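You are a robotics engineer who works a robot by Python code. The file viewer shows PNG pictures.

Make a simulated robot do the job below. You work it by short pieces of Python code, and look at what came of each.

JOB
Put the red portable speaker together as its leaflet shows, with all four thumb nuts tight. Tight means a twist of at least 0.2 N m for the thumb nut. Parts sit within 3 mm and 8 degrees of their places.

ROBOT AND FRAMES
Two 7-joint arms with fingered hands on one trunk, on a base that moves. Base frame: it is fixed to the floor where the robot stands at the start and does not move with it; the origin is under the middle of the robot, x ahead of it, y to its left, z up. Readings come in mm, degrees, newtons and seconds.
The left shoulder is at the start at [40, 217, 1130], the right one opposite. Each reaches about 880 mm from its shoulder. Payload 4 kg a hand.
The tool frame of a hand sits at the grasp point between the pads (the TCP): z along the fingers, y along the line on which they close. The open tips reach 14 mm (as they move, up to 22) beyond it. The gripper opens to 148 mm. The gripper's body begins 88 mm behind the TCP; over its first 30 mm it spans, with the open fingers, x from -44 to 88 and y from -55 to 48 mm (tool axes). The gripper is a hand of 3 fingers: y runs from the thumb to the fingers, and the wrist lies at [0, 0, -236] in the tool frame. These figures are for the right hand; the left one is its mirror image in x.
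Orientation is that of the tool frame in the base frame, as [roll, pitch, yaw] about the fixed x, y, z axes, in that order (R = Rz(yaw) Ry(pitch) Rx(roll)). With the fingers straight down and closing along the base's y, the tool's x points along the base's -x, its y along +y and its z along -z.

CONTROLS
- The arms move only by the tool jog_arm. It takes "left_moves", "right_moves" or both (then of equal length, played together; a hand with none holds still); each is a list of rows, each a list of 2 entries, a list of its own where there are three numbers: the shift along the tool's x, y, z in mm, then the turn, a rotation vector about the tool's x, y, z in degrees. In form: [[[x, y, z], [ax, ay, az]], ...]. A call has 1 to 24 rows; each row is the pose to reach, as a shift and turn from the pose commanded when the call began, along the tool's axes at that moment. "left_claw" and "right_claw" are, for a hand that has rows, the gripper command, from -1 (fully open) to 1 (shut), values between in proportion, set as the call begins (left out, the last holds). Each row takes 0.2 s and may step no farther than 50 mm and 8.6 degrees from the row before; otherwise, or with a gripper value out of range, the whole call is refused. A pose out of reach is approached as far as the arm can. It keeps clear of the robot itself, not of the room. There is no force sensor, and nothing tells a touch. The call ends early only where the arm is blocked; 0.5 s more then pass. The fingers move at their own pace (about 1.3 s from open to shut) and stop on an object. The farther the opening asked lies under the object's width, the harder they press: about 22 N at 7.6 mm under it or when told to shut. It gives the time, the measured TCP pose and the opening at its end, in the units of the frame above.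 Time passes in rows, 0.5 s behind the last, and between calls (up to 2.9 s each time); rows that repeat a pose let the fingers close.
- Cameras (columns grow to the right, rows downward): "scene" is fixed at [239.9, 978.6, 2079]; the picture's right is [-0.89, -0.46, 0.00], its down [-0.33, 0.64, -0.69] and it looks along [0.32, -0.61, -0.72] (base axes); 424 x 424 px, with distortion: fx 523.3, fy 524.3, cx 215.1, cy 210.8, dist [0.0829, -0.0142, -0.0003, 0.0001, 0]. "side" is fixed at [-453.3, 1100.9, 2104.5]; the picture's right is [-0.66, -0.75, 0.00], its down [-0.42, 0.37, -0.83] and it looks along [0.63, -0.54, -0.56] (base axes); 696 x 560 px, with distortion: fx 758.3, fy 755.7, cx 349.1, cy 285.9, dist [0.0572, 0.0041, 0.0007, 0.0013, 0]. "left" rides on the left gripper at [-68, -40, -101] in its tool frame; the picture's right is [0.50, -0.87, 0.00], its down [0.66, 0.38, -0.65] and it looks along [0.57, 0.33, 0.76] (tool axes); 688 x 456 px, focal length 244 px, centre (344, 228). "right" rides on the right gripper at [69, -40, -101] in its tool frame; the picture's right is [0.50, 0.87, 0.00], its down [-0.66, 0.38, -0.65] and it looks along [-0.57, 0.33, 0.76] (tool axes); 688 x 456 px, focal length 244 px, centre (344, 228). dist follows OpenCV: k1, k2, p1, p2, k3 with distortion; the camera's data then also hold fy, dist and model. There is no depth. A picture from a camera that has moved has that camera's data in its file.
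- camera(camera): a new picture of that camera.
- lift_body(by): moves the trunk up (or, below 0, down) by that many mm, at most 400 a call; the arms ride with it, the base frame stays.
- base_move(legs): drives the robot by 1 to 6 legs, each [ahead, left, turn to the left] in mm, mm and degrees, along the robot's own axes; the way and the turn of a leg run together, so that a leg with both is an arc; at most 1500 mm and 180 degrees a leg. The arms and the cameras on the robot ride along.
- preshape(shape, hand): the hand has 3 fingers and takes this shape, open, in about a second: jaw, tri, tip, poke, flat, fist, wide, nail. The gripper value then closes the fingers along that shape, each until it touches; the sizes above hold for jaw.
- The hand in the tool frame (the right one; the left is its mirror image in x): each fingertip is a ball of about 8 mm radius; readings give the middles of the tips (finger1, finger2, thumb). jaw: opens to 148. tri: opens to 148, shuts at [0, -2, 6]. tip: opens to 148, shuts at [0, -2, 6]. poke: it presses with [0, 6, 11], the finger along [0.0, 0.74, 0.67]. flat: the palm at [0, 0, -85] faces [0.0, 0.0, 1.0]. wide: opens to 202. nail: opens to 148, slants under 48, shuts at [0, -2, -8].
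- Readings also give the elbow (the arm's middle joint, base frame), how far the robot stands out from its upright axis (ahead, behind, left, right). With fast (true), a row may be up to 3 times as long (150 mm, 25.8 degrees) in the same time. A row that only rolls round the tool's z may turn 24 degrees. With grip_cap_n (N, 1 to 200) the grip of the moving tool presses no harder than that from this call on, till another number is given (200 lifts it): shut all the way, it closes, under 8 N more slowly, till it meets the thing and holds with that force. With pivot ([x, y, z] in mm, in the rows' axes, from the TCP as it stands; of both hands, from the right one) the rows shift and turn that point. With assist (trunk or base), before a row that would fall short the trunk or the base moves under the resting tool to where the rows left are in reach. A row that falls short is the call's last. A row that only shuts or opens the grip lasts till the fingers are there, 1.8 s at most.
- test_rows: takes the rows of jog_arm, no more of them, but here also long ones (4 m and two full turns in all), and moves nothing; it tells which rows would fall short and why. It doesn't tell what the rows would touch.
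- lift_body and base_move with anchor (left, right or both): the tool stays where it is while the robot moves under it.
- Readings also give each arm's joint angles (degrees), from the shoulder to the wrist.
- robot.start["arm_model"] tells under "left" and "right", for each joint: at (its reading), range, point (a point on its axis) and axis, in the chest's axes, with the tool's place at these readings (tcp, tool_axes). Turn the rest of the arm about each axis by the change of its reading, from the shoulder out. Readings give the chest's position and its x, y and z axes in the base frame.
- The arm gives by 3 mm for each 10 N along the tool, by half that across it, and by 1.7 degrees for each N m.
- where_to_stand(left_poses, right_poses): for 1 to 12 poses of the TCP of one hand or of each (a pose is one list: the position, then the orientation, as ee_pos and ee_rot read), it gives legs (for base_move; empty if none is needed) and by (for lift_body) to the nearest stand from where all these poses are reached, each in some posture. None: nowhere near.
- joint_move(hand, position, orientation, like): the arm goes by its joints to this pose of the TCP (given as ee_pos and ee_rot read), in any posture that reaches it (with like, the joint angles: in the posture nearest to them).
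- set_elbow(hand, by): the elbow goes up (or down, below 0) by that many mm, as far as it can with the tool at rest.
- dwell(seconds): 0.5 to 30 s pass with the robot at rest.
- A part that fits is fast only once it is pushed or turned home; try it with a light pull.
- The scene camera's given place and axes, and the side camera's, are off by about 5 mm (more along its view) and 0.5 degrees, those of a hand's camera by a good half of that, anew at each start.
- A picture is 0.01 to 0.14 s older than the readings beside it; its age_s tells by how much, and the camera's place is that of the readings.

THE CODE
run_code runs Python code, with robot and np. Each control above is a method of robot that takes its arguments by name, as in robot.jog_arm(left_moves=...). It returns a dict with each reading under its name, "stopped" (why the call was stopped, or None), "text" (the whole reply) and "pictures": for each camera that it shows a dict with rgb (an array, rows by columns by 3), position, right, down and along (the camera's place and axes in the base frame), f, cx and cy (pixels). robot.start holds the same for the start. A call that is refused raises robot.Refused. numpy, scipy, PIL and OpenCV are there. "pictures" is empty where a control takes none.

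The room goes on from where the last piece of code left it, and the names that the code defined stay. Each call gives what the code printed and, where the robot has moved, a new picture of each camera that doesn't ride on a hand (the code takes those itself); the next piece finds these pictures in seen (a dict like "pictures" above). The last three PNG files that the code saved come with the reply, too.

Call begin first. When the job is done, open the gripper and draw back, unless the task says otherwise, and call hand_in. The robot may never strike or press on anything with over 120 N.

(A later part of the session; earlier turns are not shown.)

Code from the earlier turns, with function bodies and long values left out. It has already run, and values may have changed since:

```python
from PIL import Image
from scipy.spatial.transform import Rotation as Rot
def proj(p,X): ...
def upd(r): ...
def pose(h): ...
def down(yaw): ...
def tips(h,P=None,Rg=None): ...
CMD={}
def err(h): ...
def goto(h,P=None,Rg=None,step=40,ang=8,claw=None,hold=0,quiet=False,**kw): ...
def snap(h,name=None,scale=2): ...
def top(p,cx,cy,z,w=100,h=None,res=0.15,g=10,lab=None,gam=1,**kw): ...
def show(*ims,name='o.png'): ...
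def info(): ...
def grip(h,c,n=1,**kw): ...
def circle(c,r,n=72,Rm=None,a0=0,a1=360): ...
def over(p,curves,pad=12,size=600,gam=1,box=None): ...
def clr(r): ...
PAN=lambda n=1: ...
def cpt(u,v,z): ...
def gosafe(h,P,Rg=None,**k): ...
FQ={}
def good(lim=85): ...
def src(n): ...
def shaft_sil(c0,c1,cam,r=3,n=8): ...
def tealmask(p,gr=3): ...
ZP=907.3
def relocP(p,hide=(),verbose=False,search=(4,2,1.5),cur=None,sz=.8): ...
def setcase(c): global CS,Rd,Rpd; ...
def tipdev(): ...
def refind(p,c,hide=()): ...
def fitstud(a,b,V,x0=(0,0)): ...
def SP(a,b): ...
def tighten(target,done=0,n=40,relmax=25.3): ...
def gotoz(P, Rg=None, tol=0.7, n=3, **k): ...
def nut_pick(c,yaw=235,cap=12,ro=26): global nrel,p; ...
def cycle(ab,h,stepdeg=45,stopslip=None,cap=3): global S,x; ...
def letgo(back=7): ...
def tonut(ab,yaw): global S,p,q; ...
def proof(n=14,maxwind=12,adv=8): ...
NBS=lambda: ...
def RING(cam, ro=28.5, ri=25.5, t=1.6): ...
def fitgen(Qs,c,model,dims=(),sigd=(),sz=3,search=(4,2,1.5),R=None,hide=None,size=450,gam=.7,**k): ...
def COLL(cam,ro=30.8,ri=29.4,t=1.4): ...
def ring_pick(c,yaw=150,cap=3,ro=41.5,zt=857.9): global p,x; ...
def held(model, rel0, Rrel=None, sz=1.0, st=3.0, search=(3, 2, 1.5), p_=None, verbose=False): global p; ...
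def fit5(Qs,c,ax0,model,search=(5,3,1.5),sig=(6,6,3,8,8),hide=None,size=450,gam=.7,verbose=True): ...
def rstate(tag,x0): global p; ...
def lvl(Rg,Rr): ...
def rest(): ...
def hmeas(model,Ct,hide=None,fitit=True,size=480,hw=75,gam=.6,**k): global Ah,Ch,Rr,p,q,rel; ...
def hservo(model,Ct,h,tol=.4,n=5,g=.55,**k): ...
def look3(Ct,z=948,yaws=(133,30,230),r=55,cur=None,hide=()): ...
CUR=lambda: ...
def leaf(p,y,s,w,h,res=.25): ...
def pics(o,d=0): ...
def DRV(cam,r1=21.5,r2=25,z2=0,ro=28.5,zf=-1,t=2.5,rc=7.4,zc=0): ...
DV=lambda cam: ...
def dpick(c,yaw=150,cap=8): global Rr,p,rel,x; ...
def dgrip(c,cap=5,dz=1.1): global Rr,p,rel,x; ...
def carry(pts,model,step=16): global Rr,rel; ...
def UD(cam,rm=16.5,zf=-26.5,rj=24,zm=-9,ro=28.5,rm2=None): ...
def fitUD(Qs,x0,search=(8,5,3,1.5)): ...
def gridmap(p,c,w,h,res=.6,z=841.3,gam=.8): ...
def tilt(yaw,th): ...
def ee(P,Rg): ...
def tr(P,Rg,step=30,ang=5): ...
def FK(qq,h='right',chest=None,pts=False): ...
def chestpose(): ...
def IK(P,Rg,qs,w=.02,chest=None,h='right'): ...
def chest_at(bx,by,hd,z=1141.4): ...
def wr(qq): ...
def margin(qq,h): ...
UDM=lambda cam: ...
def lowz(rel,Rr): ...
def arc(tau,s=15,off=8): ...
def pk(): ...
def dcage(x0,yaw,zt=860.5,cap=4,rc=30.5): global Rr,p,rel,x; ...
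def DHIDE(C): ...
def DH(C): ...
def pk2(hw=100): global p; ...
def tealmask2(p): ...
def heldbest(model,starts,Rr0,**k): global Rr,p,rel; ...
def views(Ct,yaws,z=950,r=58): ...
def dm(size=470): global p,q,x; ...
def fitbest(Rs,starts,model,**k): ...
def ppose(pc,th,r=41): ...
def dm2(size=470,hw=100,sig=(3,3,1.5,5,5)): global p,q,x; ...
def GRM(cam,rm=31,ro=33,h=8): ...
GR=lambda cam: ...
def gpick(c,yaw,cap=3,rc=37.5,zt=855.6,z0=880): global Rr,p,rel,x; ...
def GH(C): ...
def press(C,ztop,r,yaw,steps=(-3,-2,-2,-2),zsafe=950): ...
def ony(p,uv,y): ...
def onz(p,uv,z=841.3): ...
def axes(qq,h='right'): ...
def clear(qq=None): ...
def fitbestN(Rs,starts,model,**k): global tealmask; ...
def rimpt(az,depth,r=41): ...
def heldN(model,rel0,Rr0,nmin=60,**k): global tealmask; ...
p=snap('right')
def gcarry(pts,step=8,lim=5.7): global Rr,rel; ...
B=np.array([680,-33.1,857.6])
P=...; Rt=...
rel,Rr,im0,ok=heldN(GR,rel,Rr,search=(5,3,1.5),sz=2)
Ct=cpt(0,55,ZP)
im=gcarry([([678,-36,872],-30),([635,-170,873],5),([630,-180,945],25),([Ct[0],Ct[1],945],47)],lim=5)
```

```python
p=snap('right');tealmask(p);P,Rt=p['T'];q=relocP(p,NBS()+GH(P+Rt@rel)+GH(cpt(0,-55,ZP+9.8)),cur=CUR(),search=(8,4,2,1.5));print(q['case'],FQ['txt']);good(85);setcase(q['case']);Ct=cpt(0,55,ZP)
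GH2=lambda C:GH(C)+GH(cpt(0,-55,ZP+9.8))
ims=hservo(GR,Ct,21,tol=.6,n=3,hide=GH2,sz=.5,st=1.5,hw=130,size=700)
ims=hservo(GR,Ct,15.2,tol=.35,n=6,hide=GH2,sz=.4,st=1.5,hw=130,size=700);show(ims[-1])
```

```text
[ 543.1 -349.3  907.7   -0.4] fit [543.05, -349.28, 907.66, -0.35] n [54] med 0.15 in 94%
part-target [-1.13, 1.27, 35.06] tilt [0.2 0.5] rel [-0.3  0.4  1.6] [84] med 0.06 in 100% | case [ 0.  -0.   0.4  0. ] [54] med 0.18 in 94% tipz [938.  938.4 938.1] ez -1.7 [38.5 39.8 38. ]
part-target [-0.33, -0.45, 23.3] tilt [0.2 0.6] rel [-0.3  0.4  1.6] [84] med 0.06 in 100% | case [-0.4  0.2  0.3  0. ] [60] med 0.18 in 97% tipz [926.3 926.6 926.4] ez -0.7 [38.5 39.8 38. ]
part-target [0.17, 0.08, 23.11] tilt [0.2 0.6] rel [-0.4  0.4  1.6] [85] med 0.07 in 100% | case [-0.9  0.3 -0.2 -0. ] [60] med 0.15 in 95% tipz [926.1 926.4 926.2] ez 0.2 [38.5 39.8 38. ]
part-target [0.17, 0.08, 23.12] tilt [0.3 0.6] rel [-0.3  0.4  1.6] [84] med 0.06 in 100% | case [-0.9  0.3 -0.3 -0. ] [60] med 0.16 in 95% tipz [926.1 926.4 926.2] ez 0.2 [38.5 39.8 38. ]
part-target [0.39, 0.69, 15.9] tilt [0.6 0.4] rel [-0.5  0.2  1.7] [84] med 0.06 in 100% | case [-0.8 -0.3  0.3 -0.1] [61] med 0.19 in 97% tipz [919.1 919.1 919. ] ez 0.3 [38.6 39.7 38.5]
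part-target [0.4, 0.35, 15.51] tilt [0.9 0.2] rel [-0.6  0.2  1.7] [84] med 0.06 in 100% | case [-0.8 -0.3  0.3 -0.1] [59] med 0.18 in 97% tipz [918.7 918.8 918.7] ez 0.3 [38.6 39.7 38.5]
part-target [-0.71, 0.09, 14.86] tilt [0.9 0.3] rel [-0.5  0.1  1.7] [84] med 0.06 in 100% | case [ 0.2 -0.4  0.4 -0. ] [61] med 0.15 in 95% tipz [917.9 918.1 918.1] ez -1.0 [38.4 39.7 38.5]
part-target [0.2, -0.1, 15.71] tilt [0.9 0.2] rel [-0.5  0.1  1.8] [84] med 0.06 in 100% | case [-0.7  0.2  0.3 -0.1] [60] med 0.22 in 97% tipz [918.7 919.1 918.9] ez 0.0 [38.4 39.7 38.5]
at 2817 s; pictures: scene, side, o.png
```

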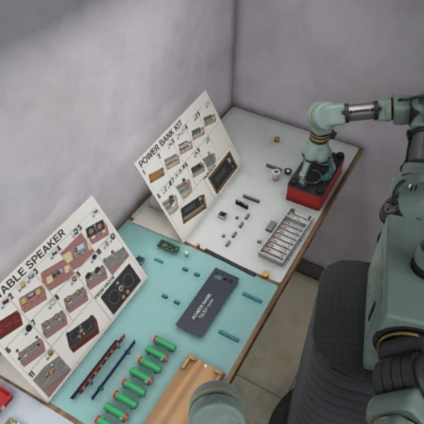

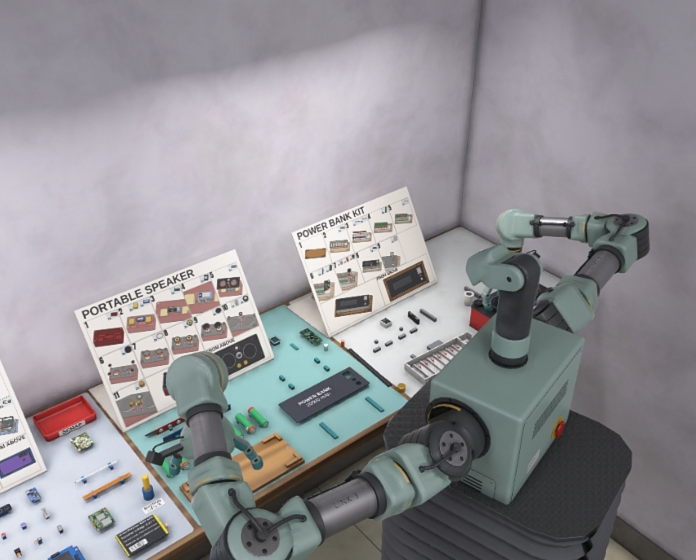

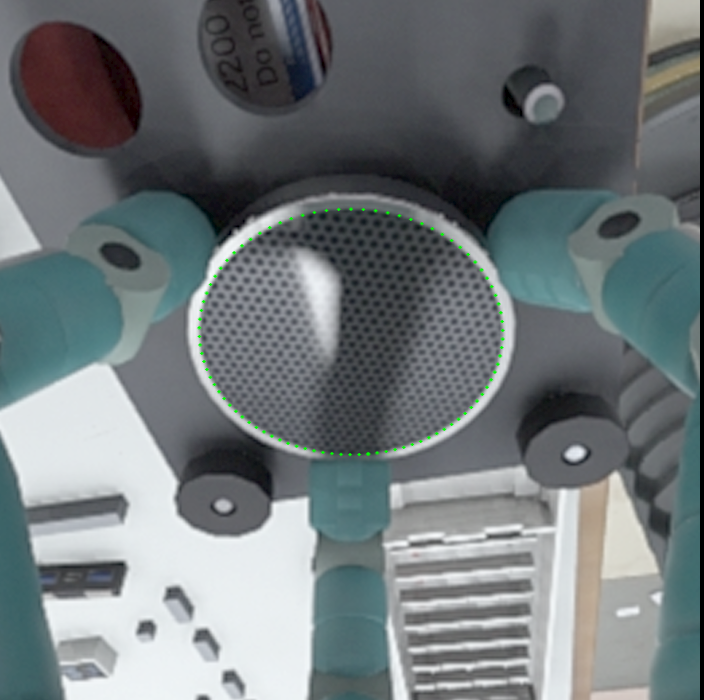

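```python
goto('right',CMD['right'][0]+[0,0,-2],quiet=True);im=hmeas(GR,Ct,hide=GH2,sz=.4,st=1.5,hw=130,size=700)
grip('right',clr(45),3);goto('right',CMD['right'][0]+[0,0,28],step=6)
Rs=views(Ct,(47,-40,-130))
x,ims=fitbest(Rs,[(Ct+[0,0,9.8],[0,0]),(Ct+[0,0,12],[2,2])],GR);print(x[:3]-Ct,x[3:]);show(*[over(q,[np.array([Ct])],box=(*proj(q,Ct),80),size=600,gam=.5) for q in Rs])
```

```text
part-target [0.58, -0.68, 13.41] tilt [1.  0.2] rel [-0.5  0.1  1.8] [84] med 0.06 in 100% | case [-0.8 -0.1 -0.2 -0.1] [61] med 0.17 in 95% tipz [916.5 916.8 916.6] ez -0.7 [38.4 39.7 38.5]
[ 541.9 -349.4  907.1   -0.4] [68] med 0.13 in 97%
[ 542.3 -349.2  907.2   -0.5] [61] med 0.16 in 98%
[ 542.6 -349.4  907.2   -0.4] [95] med 0.10 in 100%
fit [543.87, -294.34, 917.01, -0.04, 0.14] n [90, 90, 90] med 0.10 in 100%
[ 0.5 -0.1  9.7] [-0.   0.1]
at 2827 s; pictures: scene, side, o.png
```

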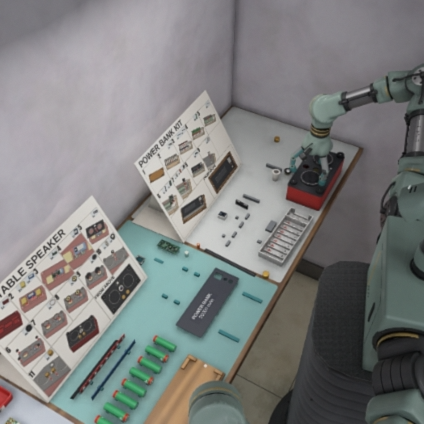

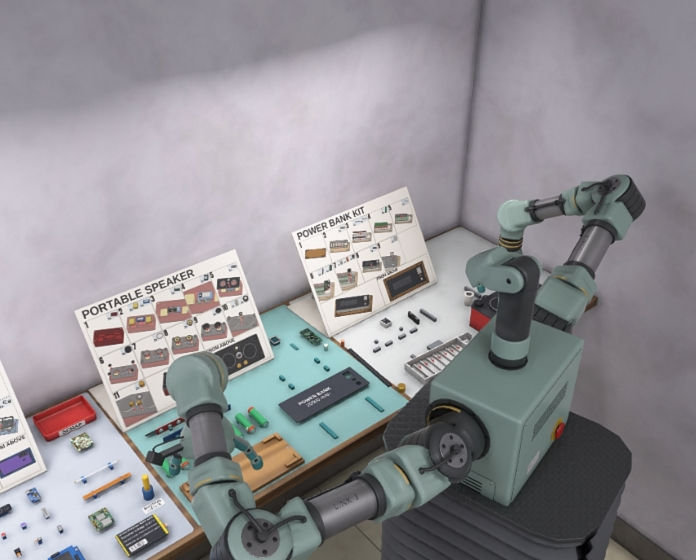

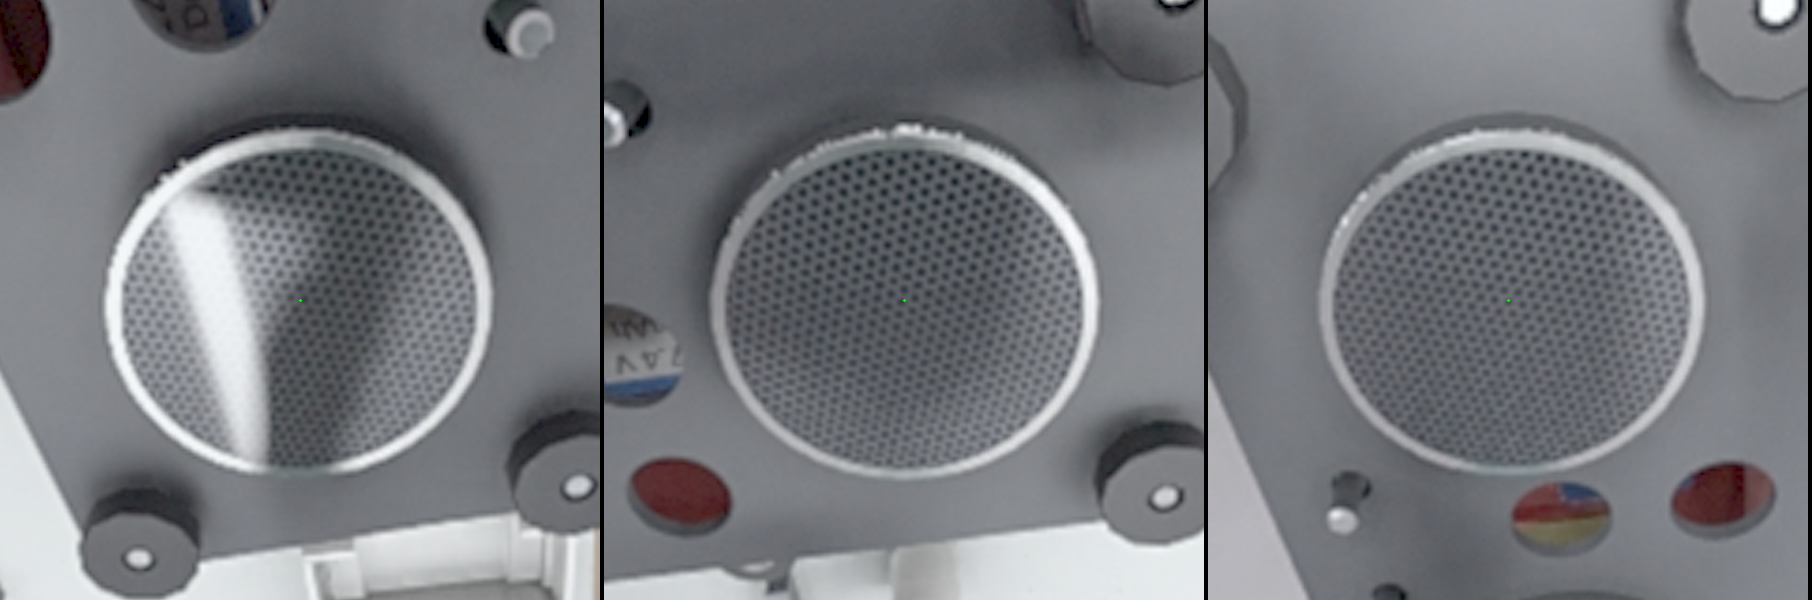

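```python
setcase([542.3,-349.3,0,-.42]);Ct=cpt(0,55,ZP)
press(Ct,ZP+9.8,24,47,steps=(-3,-2,-2,-2))
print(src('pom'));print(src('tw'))
Qs=[]
for yw in (-30,-120,-210):
    gosafe('right',[660,-330,950],down(yw),claw=clr(55));Qs.append(snap('right'))
c=np.array([655,-335,860.]);show(*[over(q,[np.array([c])],box=(*proj(q,c),80),size=620,gam=.7) for q in Qs]);info()
```

```text
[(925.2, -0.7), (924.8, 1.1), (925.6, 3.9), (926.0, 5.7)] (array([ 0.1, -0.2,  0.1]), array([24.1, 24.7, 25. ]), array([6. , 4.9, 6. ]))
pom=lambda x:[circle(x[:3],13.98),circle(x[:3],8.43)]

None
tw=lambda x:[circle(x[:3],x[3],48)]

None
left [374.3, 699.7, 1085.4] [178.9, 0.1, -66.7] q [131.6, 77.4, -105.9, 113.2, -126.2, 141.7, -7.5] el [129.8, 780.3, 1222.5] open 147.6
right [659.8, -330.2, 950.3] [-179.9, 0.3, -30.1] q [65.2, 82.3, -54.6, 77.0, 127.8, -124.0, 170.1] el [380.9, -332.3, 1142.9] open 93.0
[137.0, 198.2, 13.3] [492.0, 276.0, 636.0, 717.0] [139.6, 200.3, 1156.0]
at 2849 s; pictures: scene, side, o.png
```

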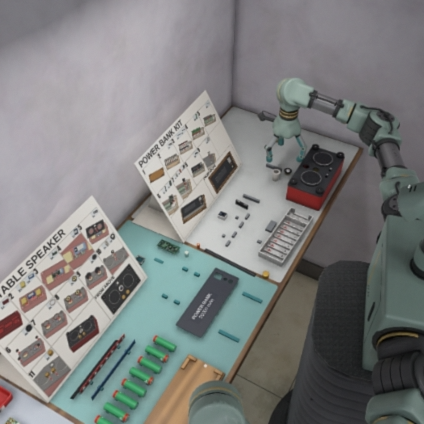

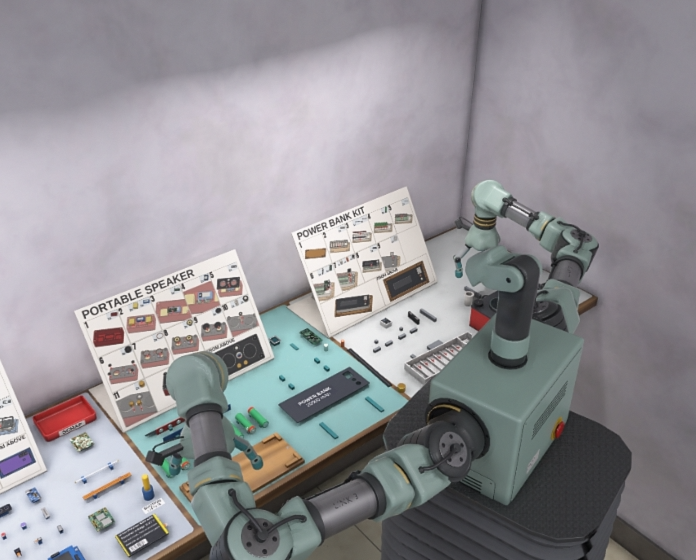

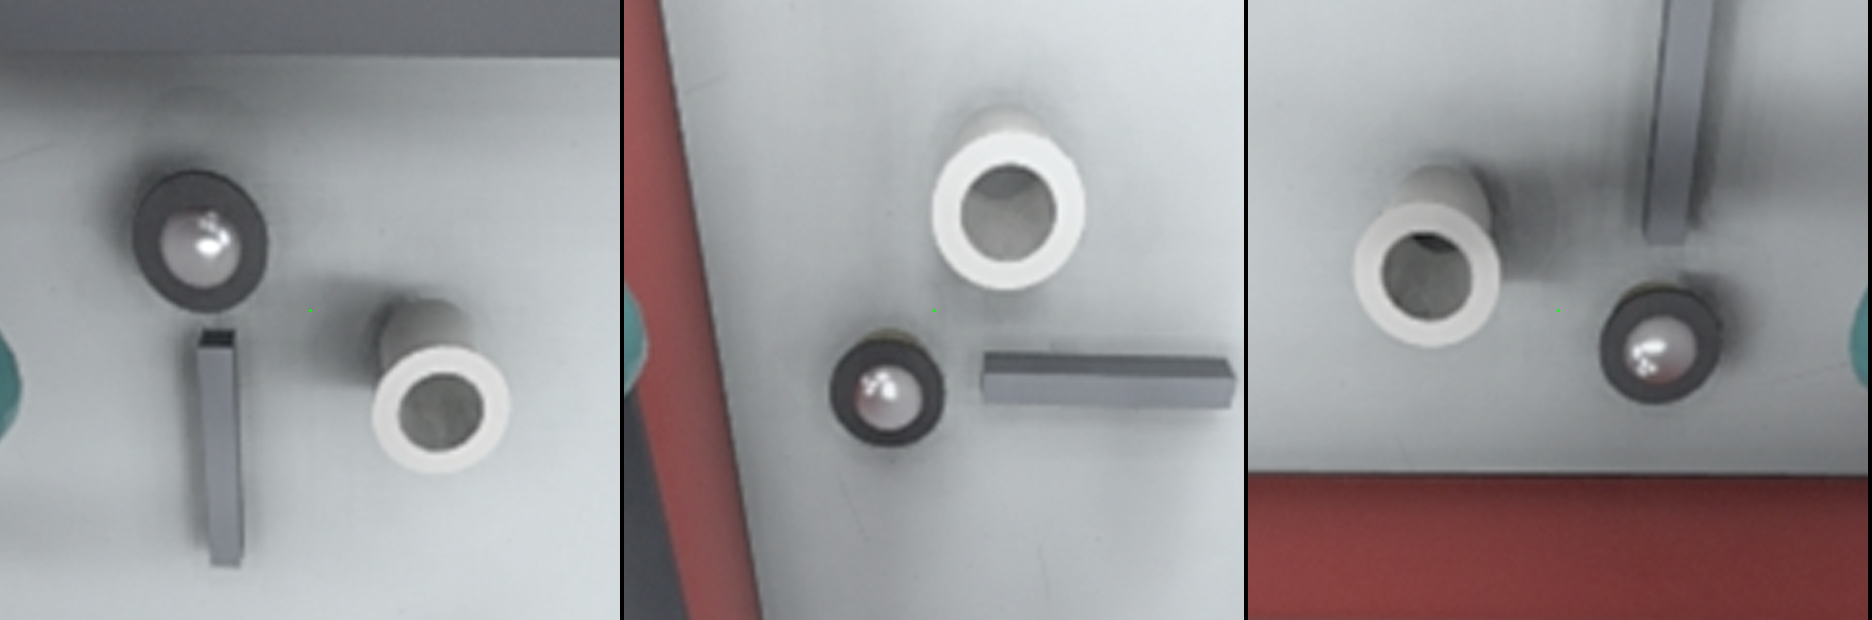

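```python
PM=lambda cam:[circle([0,0,0],13.98,60),circle([0,0,0],8.43,40)]
xp,ims=fitgen(Qs,[667.4,-309,880],PM,search=(6,3,1.5))
def TWM(cam,ro=14.1,ri=8,zi=0): return [circle([0,0,0],ro,48),circle([0,0,zi],ri,32)]
xt,ims2=fitgen(Qs,[642.8,-356.9,854],TWM,dims=[14.1,8,0],sigd=[.5,1,1],search=(6,3,1.5));show(*ims[:2],*ims2[:2])
gosafe('right',[xp[0],xp[1],930],down(-120),claw=clr(28));gosafe('right',[xp[0],xp[1],905],down(-30));grip('right',clr(28),1,grip_cap_n=6)
p=snap('right');tealmask(p);x,ims=fitgen([p],xp,PM,sz=.3,search=(3,1.5));good(85)
gotoz([x[0],x[1],888],step=6);gotoz([x[0],x[1],x[2]-4.5],step=4,tol=.6)
P,Rt=pose('right');rel,Rr,im=held(PM,Rt.T@(x[:3]-P),verbose=True,sz=.7,st=1);show(im,name='b.png');print(err('right'))
```

```text
fit [669.26, -308.76, 878.05] n [100, 100, 100] med 0.31 in 97%
fit [643.81, -358.29, 854.38, 14.36, 7.7, 1.78] n [80, 80, 78] med 0.34 in 92%
fit [668.76, -309.12, 878.12] n [90] med 0.27 in 97%
rel [0.2, -1.07, -4.0] tilt(world x,y) [-0.8 -0.1] [87] med 0.21 in 99% [27.5 27.2 28.3]
(array([ 0.2,  0.5, -0. ]), array([-0.2,  0. , -0.1]))
at 2860 s; pictures: scene, side, o.png, b.png
```

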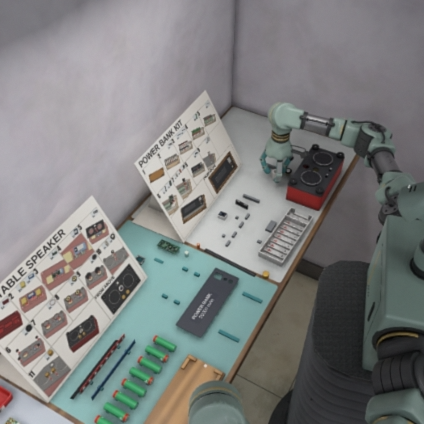

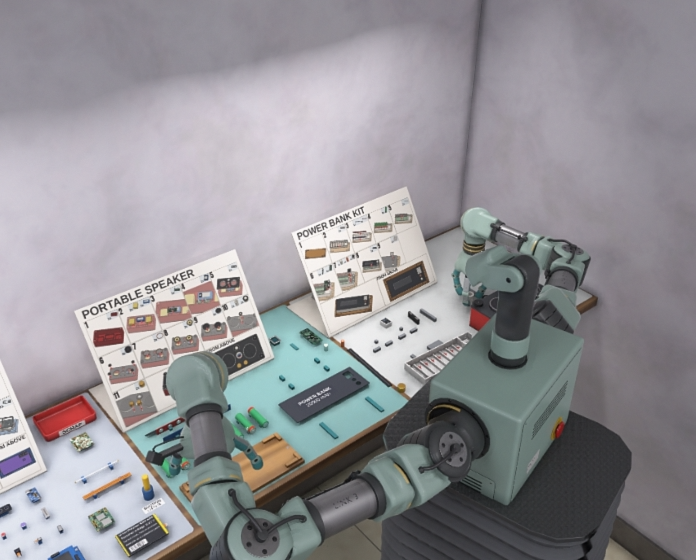

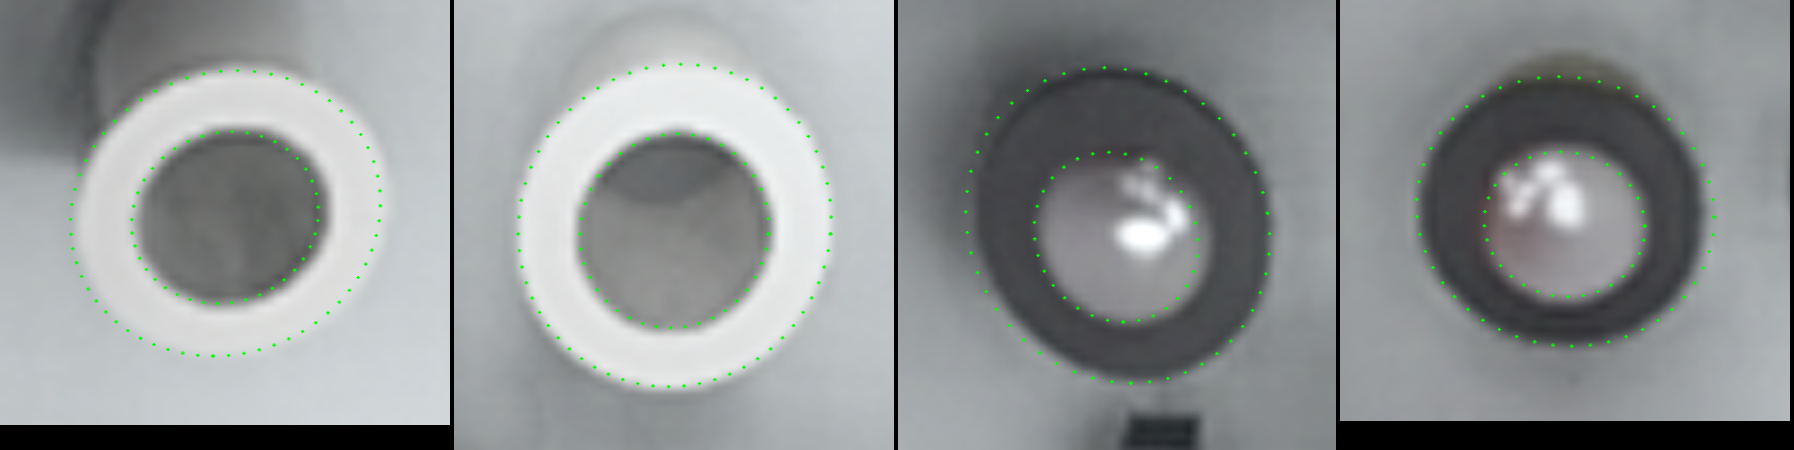

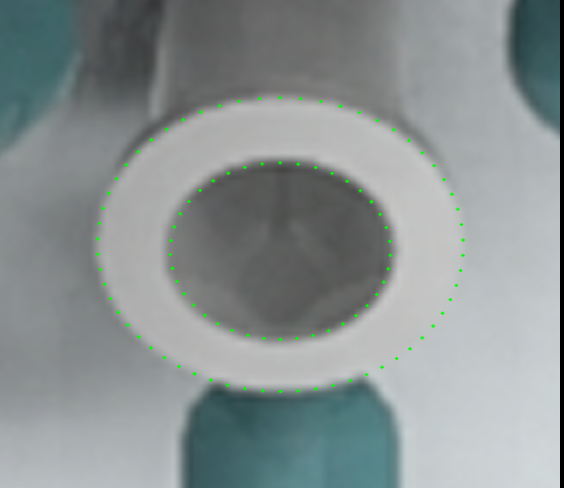

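```python
def PM2(cam,L=38,rt=10.5):
    a=np.degrees(np.arctan2(cam[1],cam[0]))
    return PM(cam)+shaft_sil(np.array([0,0,-20.]),np.array([0,0,-L+1.]),np.array(cam),rt,10)+[circle([0,0,-L],rt,20,a0=a-65,a1=a+65)]
goto('right',CMD['right'][0]+pose('right')[1]@np.r_[rel[:2],0]*.6,quiet=True)
grip('right',clr(13.5),6,grip_cap_n=6);print(tipdev())
rel,Rr,im0=held(PM2,rel*[0,0,1],Rr,verbose=True,search=(4,2,1.5))
goto('right',CMD['right'][0]+[0,0,8],step=3);rel,Rr,im=held(PM2,rel,Rr,verbose=True)
upd(robot.dwell(seconds=3));rel,Rr,im2=held(PM2,rel,Rr,verbose=True);show(im0,im,im2)
```

```text
(array([-0.8, -0.2,  0.1]), array([16.5, 16.5, 15.9]), array([5.3, 5. , 5.3]))
rel [0.17, 0.91, -4.65] tilt(world x,y) [-1.4  2.1] [74] med 0.27 in 97% [16.5 16.5 15.9]
rel [0.61, 0.8, -5.23] tilt(world x,y) [-1.1  2.7] [77] med 0.26 in 96% [16.5 16.5 15.9]
rel [0.41, 0.45, -5.47] tilt(world x,y) [-0.3  2.5] [78] med 0.28 in 97% [16.5 17.4 15.9]
at 2866 s; pictures: scene, side, o.png
```

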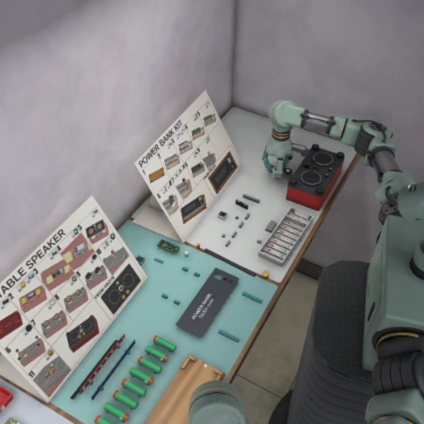

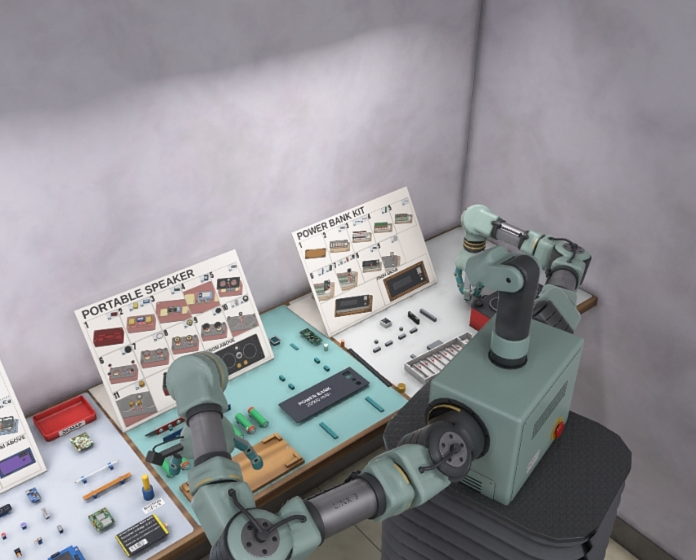

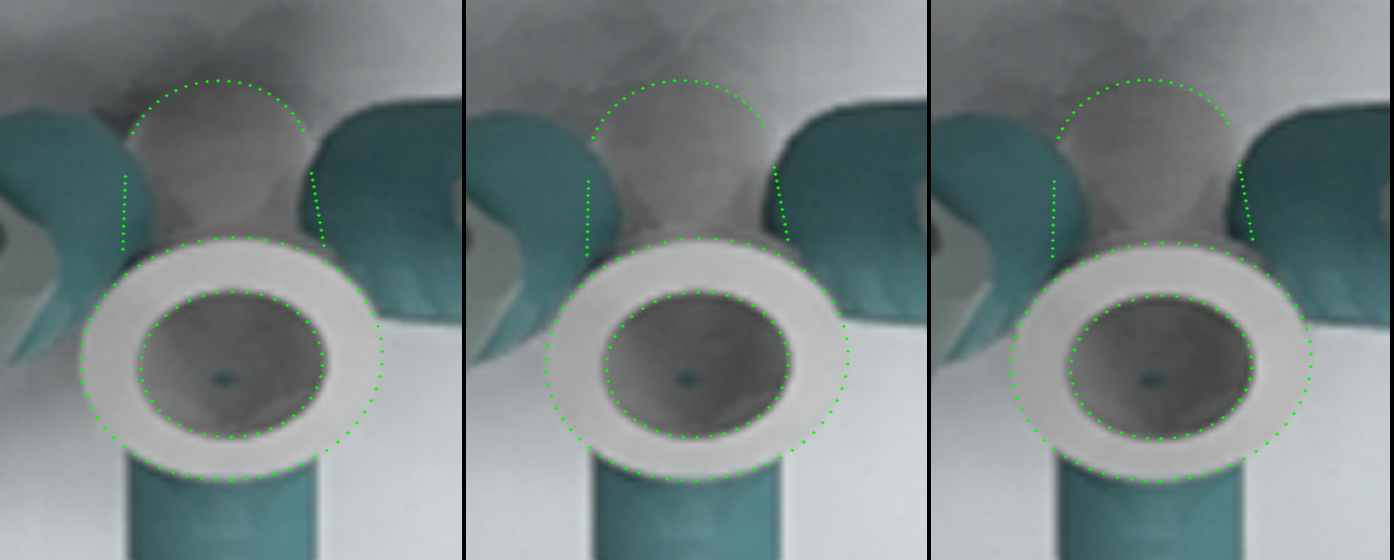

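```python
Ct=cpt(3,0,ZP)
im=carry([([668,-309,962],-30),([Ct[0],Ct[1],962],-30)],PM2,step=12)
GRH=lambda:GH(cpt(0,-55,ZP+9.8))+GH(cpt(0,55,ZP+9.8))
def PH_(C): return GRH()+[(C,np.eye(3),[-14,-14,-3],[14,14,1]),(C,np.eye(3),[-11,-11,-39],[11,11,0])]
def CUR(): return PAN()[:4]+PAN()[6:10]
def pmeas(size=620):
    global Bt
    im=hmeas(PM2,Ct,hide=PH_,sz=.7,st=2,hw=95,size=size);Bt=Ch-Ah*38;print('   bottom-target',Bt-Ct);return im
im=pmeas()
P,Rt=pose('right');ax=Rt@Rr[:,2];Rc=Rot.from_rotvec(np.cross(ax,[0,0,1])).as_matrix()
goto('right',CMD['right'][0]+[0,0,-14],Rc@CMD['right'][1],step=5);im2=pmeas();show(im,im2)
```

```text
rel [-0.8, 0.92, -5.79] tilt(world x,y) [-0.8  0.8] [88] med 0.20 in 95% [16.2 17.4 15.9]
rel [-0.25, 1.19, -6.11] tilt(world x,y) [-0.7  0.6] [92] med 0.21 in 98% [16.4 17.4 15.9]
part-target [1.67, 1.26, 60.24] tilt [-0.8  0.6] rel [-0.1  1.1 -6.4] [92] med 0.24 in 99% | case [-0.5 -0.1  0.5 -0.3] [49] med 0.10 in 96% tipz [955.9 955.8 955.8] ez -0.9 [16.4 17.4 15.9]
   bottom-target [ 2.2  0.9 22.2]
part-target [1.18, 1.41, 46.87] tilt [-0.5 -0.1] rel [ 0.1  0.9 -6.8] [93] med 0.21 in 100% | case [-0.8 -0.4  0.3 -0.1] [57] med 0.10 in 98% tipz [942.4 942.  942. ] ez 0.5 [16.4 17.4 15.9]
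   bottom-target [1.5 1.5 8.9]
at 2873 s; pictures: scene, side, o.png
```

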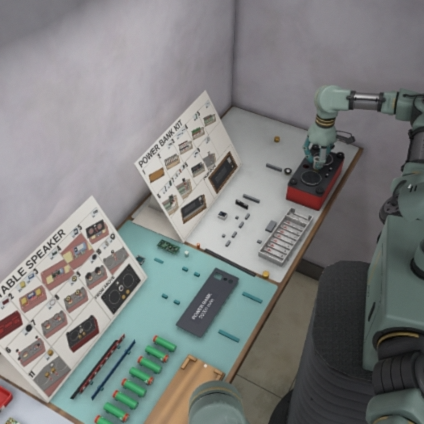

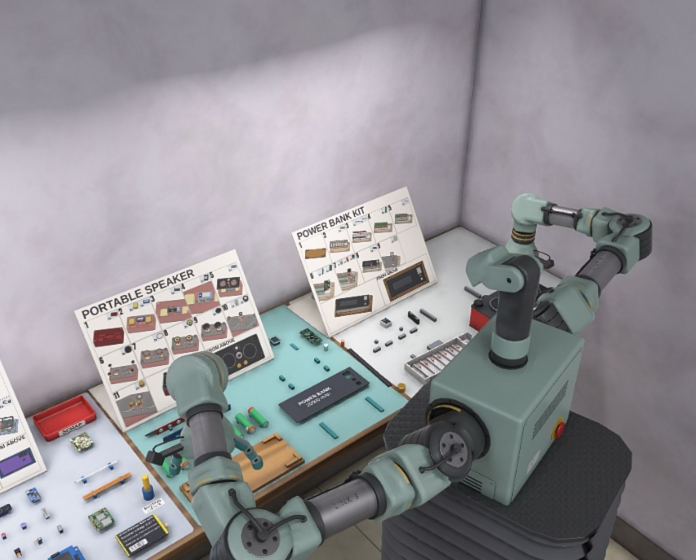

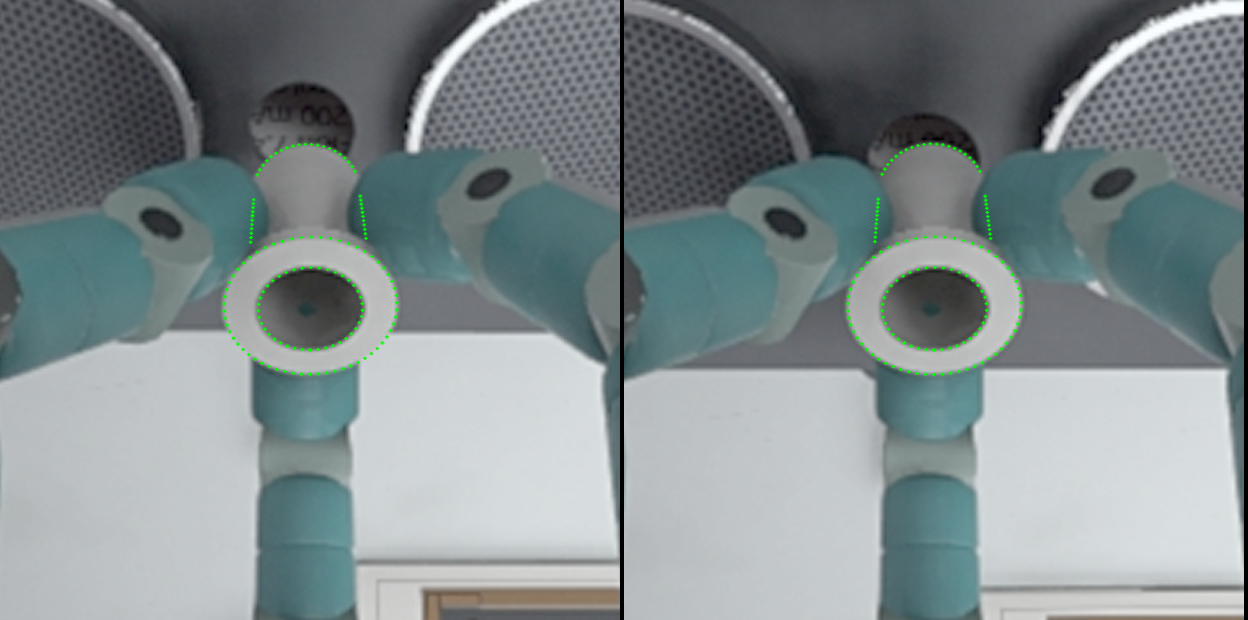

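```python
def pmeas(size=470):
    global Bt,rel
    cam=np.array([69,-40,-101.]);rel=cam+(rel-cam)*(-5.5+101)/(rel[2]+101)
    im=hmeas(PM2,Ct,hide=PH_,sz=.08,st=1.5,hw=75,size=size);Bt=Ch-Ah*38;print('   bottom-target',Bt-Ct);return im
for i in range(6):
    im=pmeas();d=Ct+[0,0,2.5]-Bt
    if np.linalg.norm(d[:2])<.4 and abs(d[2])<1: break
    goto('right',CMD['right'][0]+d*np.where(np.abs(d)>2.5,.85,.55),step=4,quiet=True)
ims=[im]
for dz in (-4,-5):
    goto('right',CMD['right'][0]+[0,0,dz],step=2,quiet=True);ims.append(pmeas())
    if err('right')[0][2]>2.5: break
show(*ims)
```

```text
part-target [2.06, 1.6, 45.57] tilt [-0.2  0. ] rel [-0.6  1.5 -5.5] [91] med 0.23 in 95% | case [-0.8 -0.4  0.3 -0.1] [57] med 0.11 in 98% tipz [942.4 942.  942. ] ez 0.5 [16.4 17.4 15.9]
   bottom-target [2.2 1.6 7.6]
part-target [-0.2, -0.1, 41.13] tilt [-0.1  0.2] rel [-0.6  1.5 -5.5] [89] med 0.22 in 94% | case [ 0.   0.2  0.3 -0.1] [50] med 0.11 in 100% tipz [937.9 937.5 937.6] ez -0.6 [16.4 17.4 15.9]
   bottom-target [-0.1 -0.2  3.1]
part-target [0.43, 0.65, 38.12] tilt [-0.1  0.3] rel [-0.7  1.4 -5.5] [92] med 0.25 in 93% | case [-0.2 -0.4 -0.  -0.1] [49] med 0.12 in 98% tipz [934.9 934.5 934.6] ez 0.0 [16.4 17.4 15.9]
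   bottom-target [0.5 0.4 0.1]
part-target [0.93, 0.45, 32.86] tilt [-1.   0.3] rel [-1.   1.7 -5.5] [81] med 0.24 in 84% | case [-0.3 -0.1  0.3 -0. ] [56] med 0.14 in 95% tipz [929.1 929.2 929.9] ez -0.5 [14.7 15.6 14.1]
   bottom-target [ 1.6  0.2 -5.1]
at 2876 s; pictures: scene, side, o.png
```

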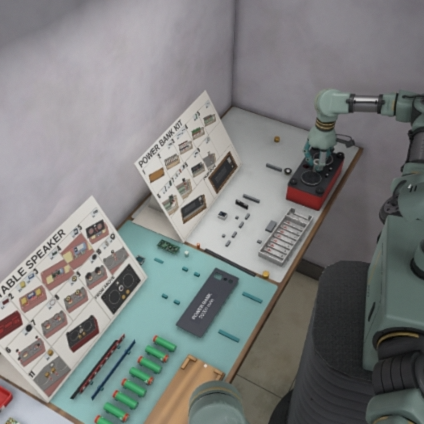

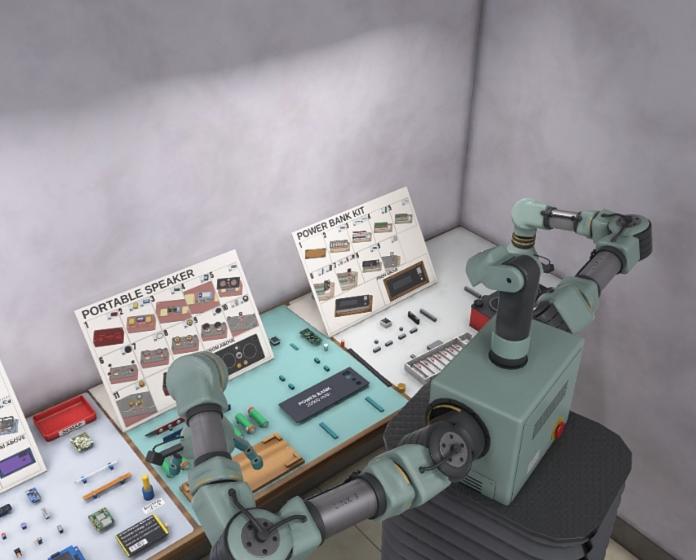

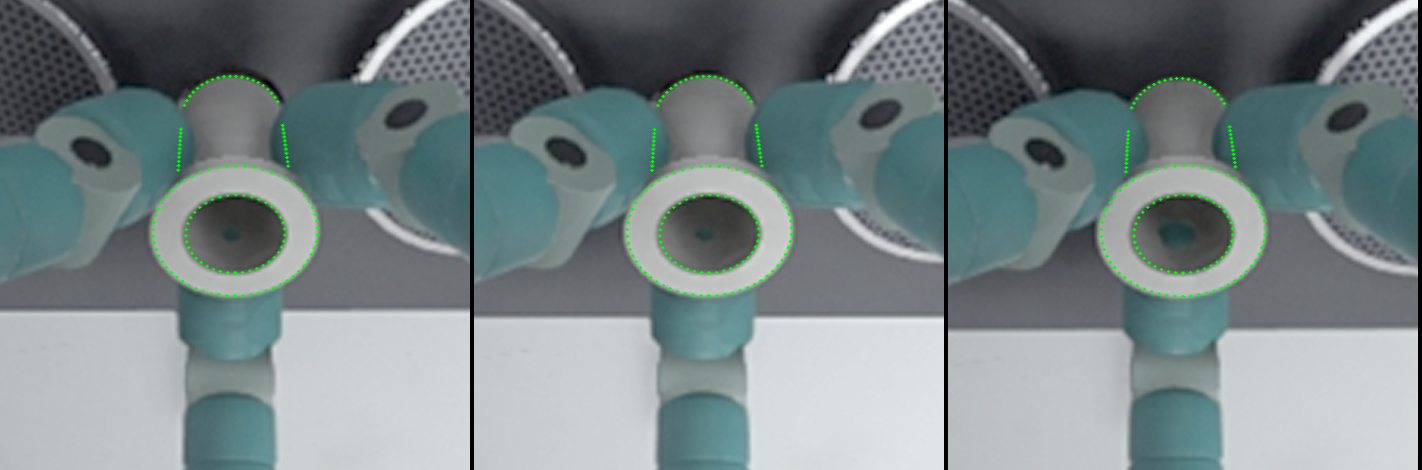

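```python
goto('right',CMD['right'][0]+[-.6,-.2,-4.5],step=2,quiet=True);ims=[pmeas()]
grip('right',clr(24.5),3);p=snap('right');ims.append(over(p,[np.array([Ct])],box=(*proj(p,Ct+[0,0,10]),75),size=470,gam=.6));print(tips('right')[:,2],err('right')[0])
goto('right',CMD['right'][0]+[0,0,22],step=6);p=snap('right');ims.append(over(p,[np.array([Ct])],box=(*proj(p,Ct+[0,0,10]),75),size=470,gam=.6));show(*ims)
```

```text
part-target [1.1, -0.69, 27.95] tilt [-4.6 -0.9] rel [-1.2  1.6 -5.5] [78] med 0.33 in 86% | case [-0.7  0.4  0.2 -0.2] [61] med 0.11 in 95% tipz [924.2 924.3 925.3] ez -0.3 [14.7 15.6 14.2]
   bottom-target [ 4.1 -0.1 -9.9]
[925.1 925.6 926.7] [0.1 1.4 1.3]
at 2880 s; pictures: scene, side, o.png
```

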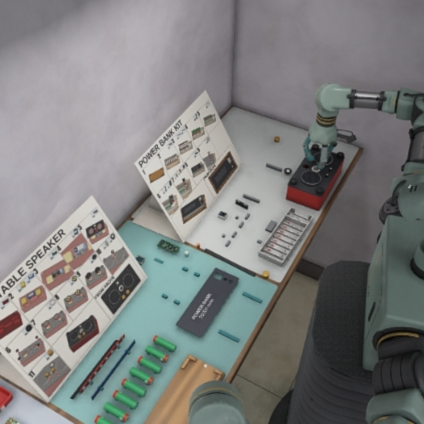

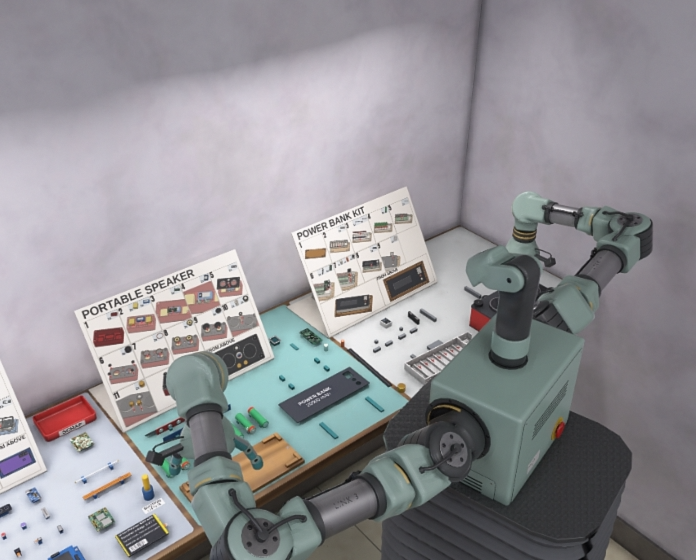

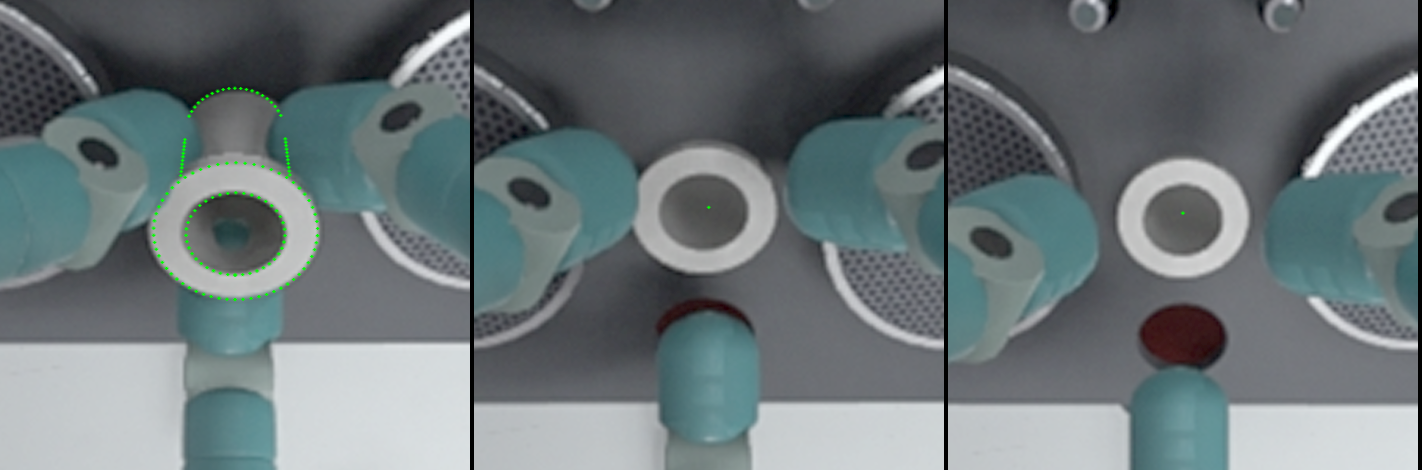

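```python
def views(Ct,yaws,z=950,r=58,hide=None):
    Rs=[]
    for yw in yaws:
        gosafe('right',[Ct[0],Ct[1],z],down(yw),claw=clr(r));v=relocP(snap('right'),NBS()+GRH()+(hide or []),cur=CUR());print(v['case'],FQ['txt'].split(' n ')[1]);Rs.append(v)
    return Rs
press(Ct,ZP+2.5,11.5,-30,steps=(-3,-2,-2))
Rs=views(Ct,(-30,-130,60));x,ims=fitbest(Rs,[(Ct+[0,0,2.5],[0,0])],PM);print(x[:3]-Ct,x[3:]);show(*ims)
```

```text
[(919.6, 0.6), (919.2, 2.2), (919.1, 4.1)] (array([-1.6,  0.2, -0.2]), array([11.5, 10.9, 12.2]), array([5.4, 6.2, 5.5]))
[ 542.  -349.4  907.4   -0.4] [54] med 0.14 in 96%
[ 542.1 -349.1  907.4   -0.5] [62] med 0.08 in 98%
[ 542.7 -349.3  907.4   -0.3] [63] med 0.11 in 94%
fit [545.17, -349.38, 911.15, -0.06, -1.7] n [100, 100, 100] med 0.24 in 100%
[-0.1 -0.1  3.8] [-0.1 -1.7]
at 2896 s; pictures: scene, side, o.png
```

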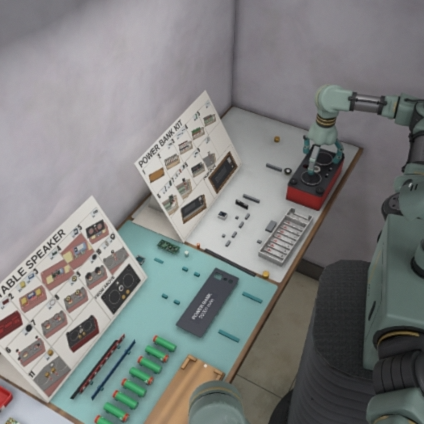

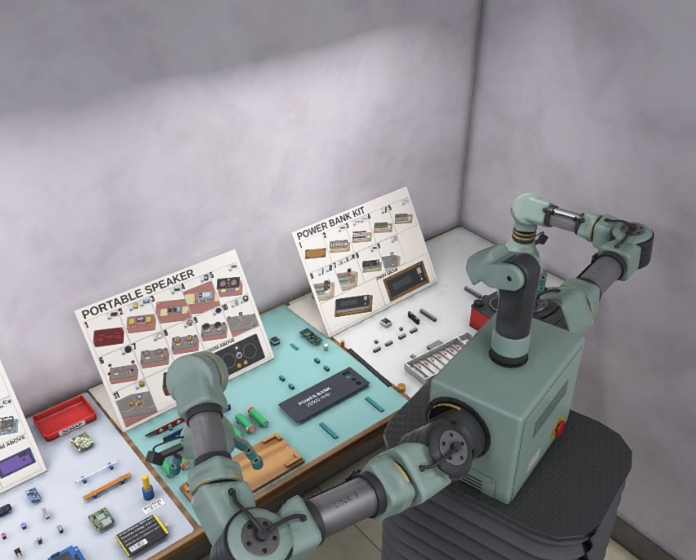

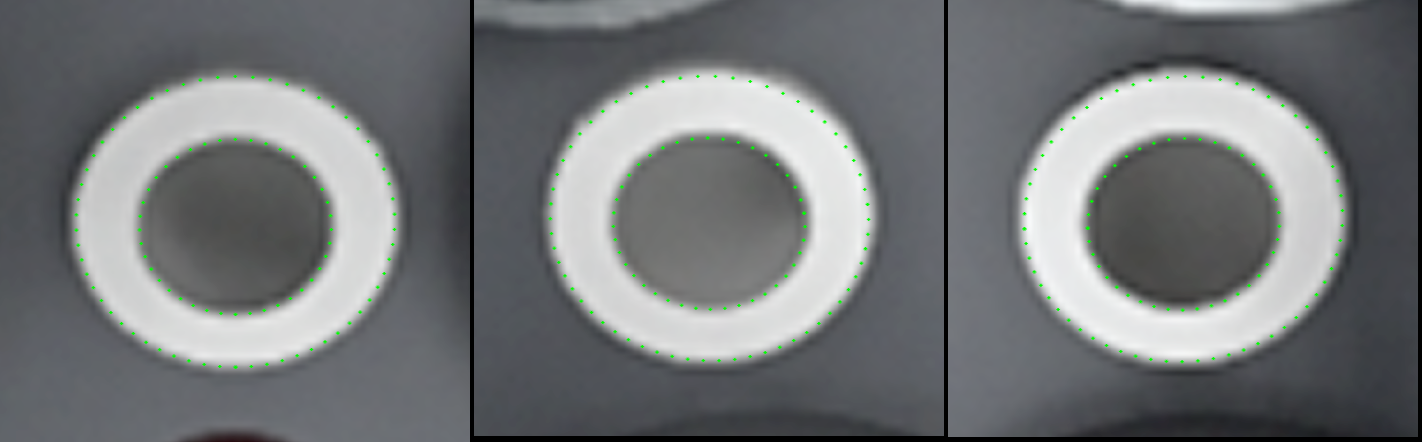

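```python
TM=lambda cam:TWM(cam,14.3,7.7,1.7)
HC=np.array([657,-335.5,859.3])
gosafe('right',[HC[0]+3,HC[1],945],down(-30),claw=clr(53));gosafe('right',[HC[0]+3,HC[1],905],down(-30),step=12)
p=snap('right');tealmask(p);q=relocP(p,NBS()+GRH(),cur=CUR());print(q['case'],FQ['txt'])
xt,ims=fitgen([p],[643.8,-358.3,854.4],TM,sz=.3,search=(4,2,1.5));good(80)
u=np.array([.5,.866,0]);HC=np.r_[xt[:2],859.3]+u*26.3;print(HC)
for z in (890,878,868):
    gotoz([HC[0],HC[1],z],step=5,n=1);print(err('right'),tipdev()[:2])
p=snap('right');Image.fromarray(p['rgb']).resize((1376,912),Image.LANCZOS).save('w.png')
```

```text
[ 541.6 -349.   907.3   -0.5] fit [541.65, -348.96, 907.29, -0.48] n [25] med 0.10 in 100%
fit [643.1, -358.4, 854.4] n [76] med 0.22 in 99%
[ 656.2 -335.6  859.3]
(array([-1.6, -0.8, -0.5]), array([-0.2,  0.1,  0.1])) (array([-0.2, -0.4,  0.4]), array([52.2, 53.5, 52.3]))
(array([ 0.3, -0.8, -0.6]), array([-0.2,  0.1,  0. ])) (array([-0.2, -0.4,  0.4]), array([52.2, 53.5, 52.3]))
(array([ 0.3,  0.2, -0. ]), array([-0.2,  0.1,  0.1])) (array([-0.2, -0.4,  0.4]), array([52.2, 53.5, 52.3]))
at 2905 s; pictures: scene, side, w.png
```

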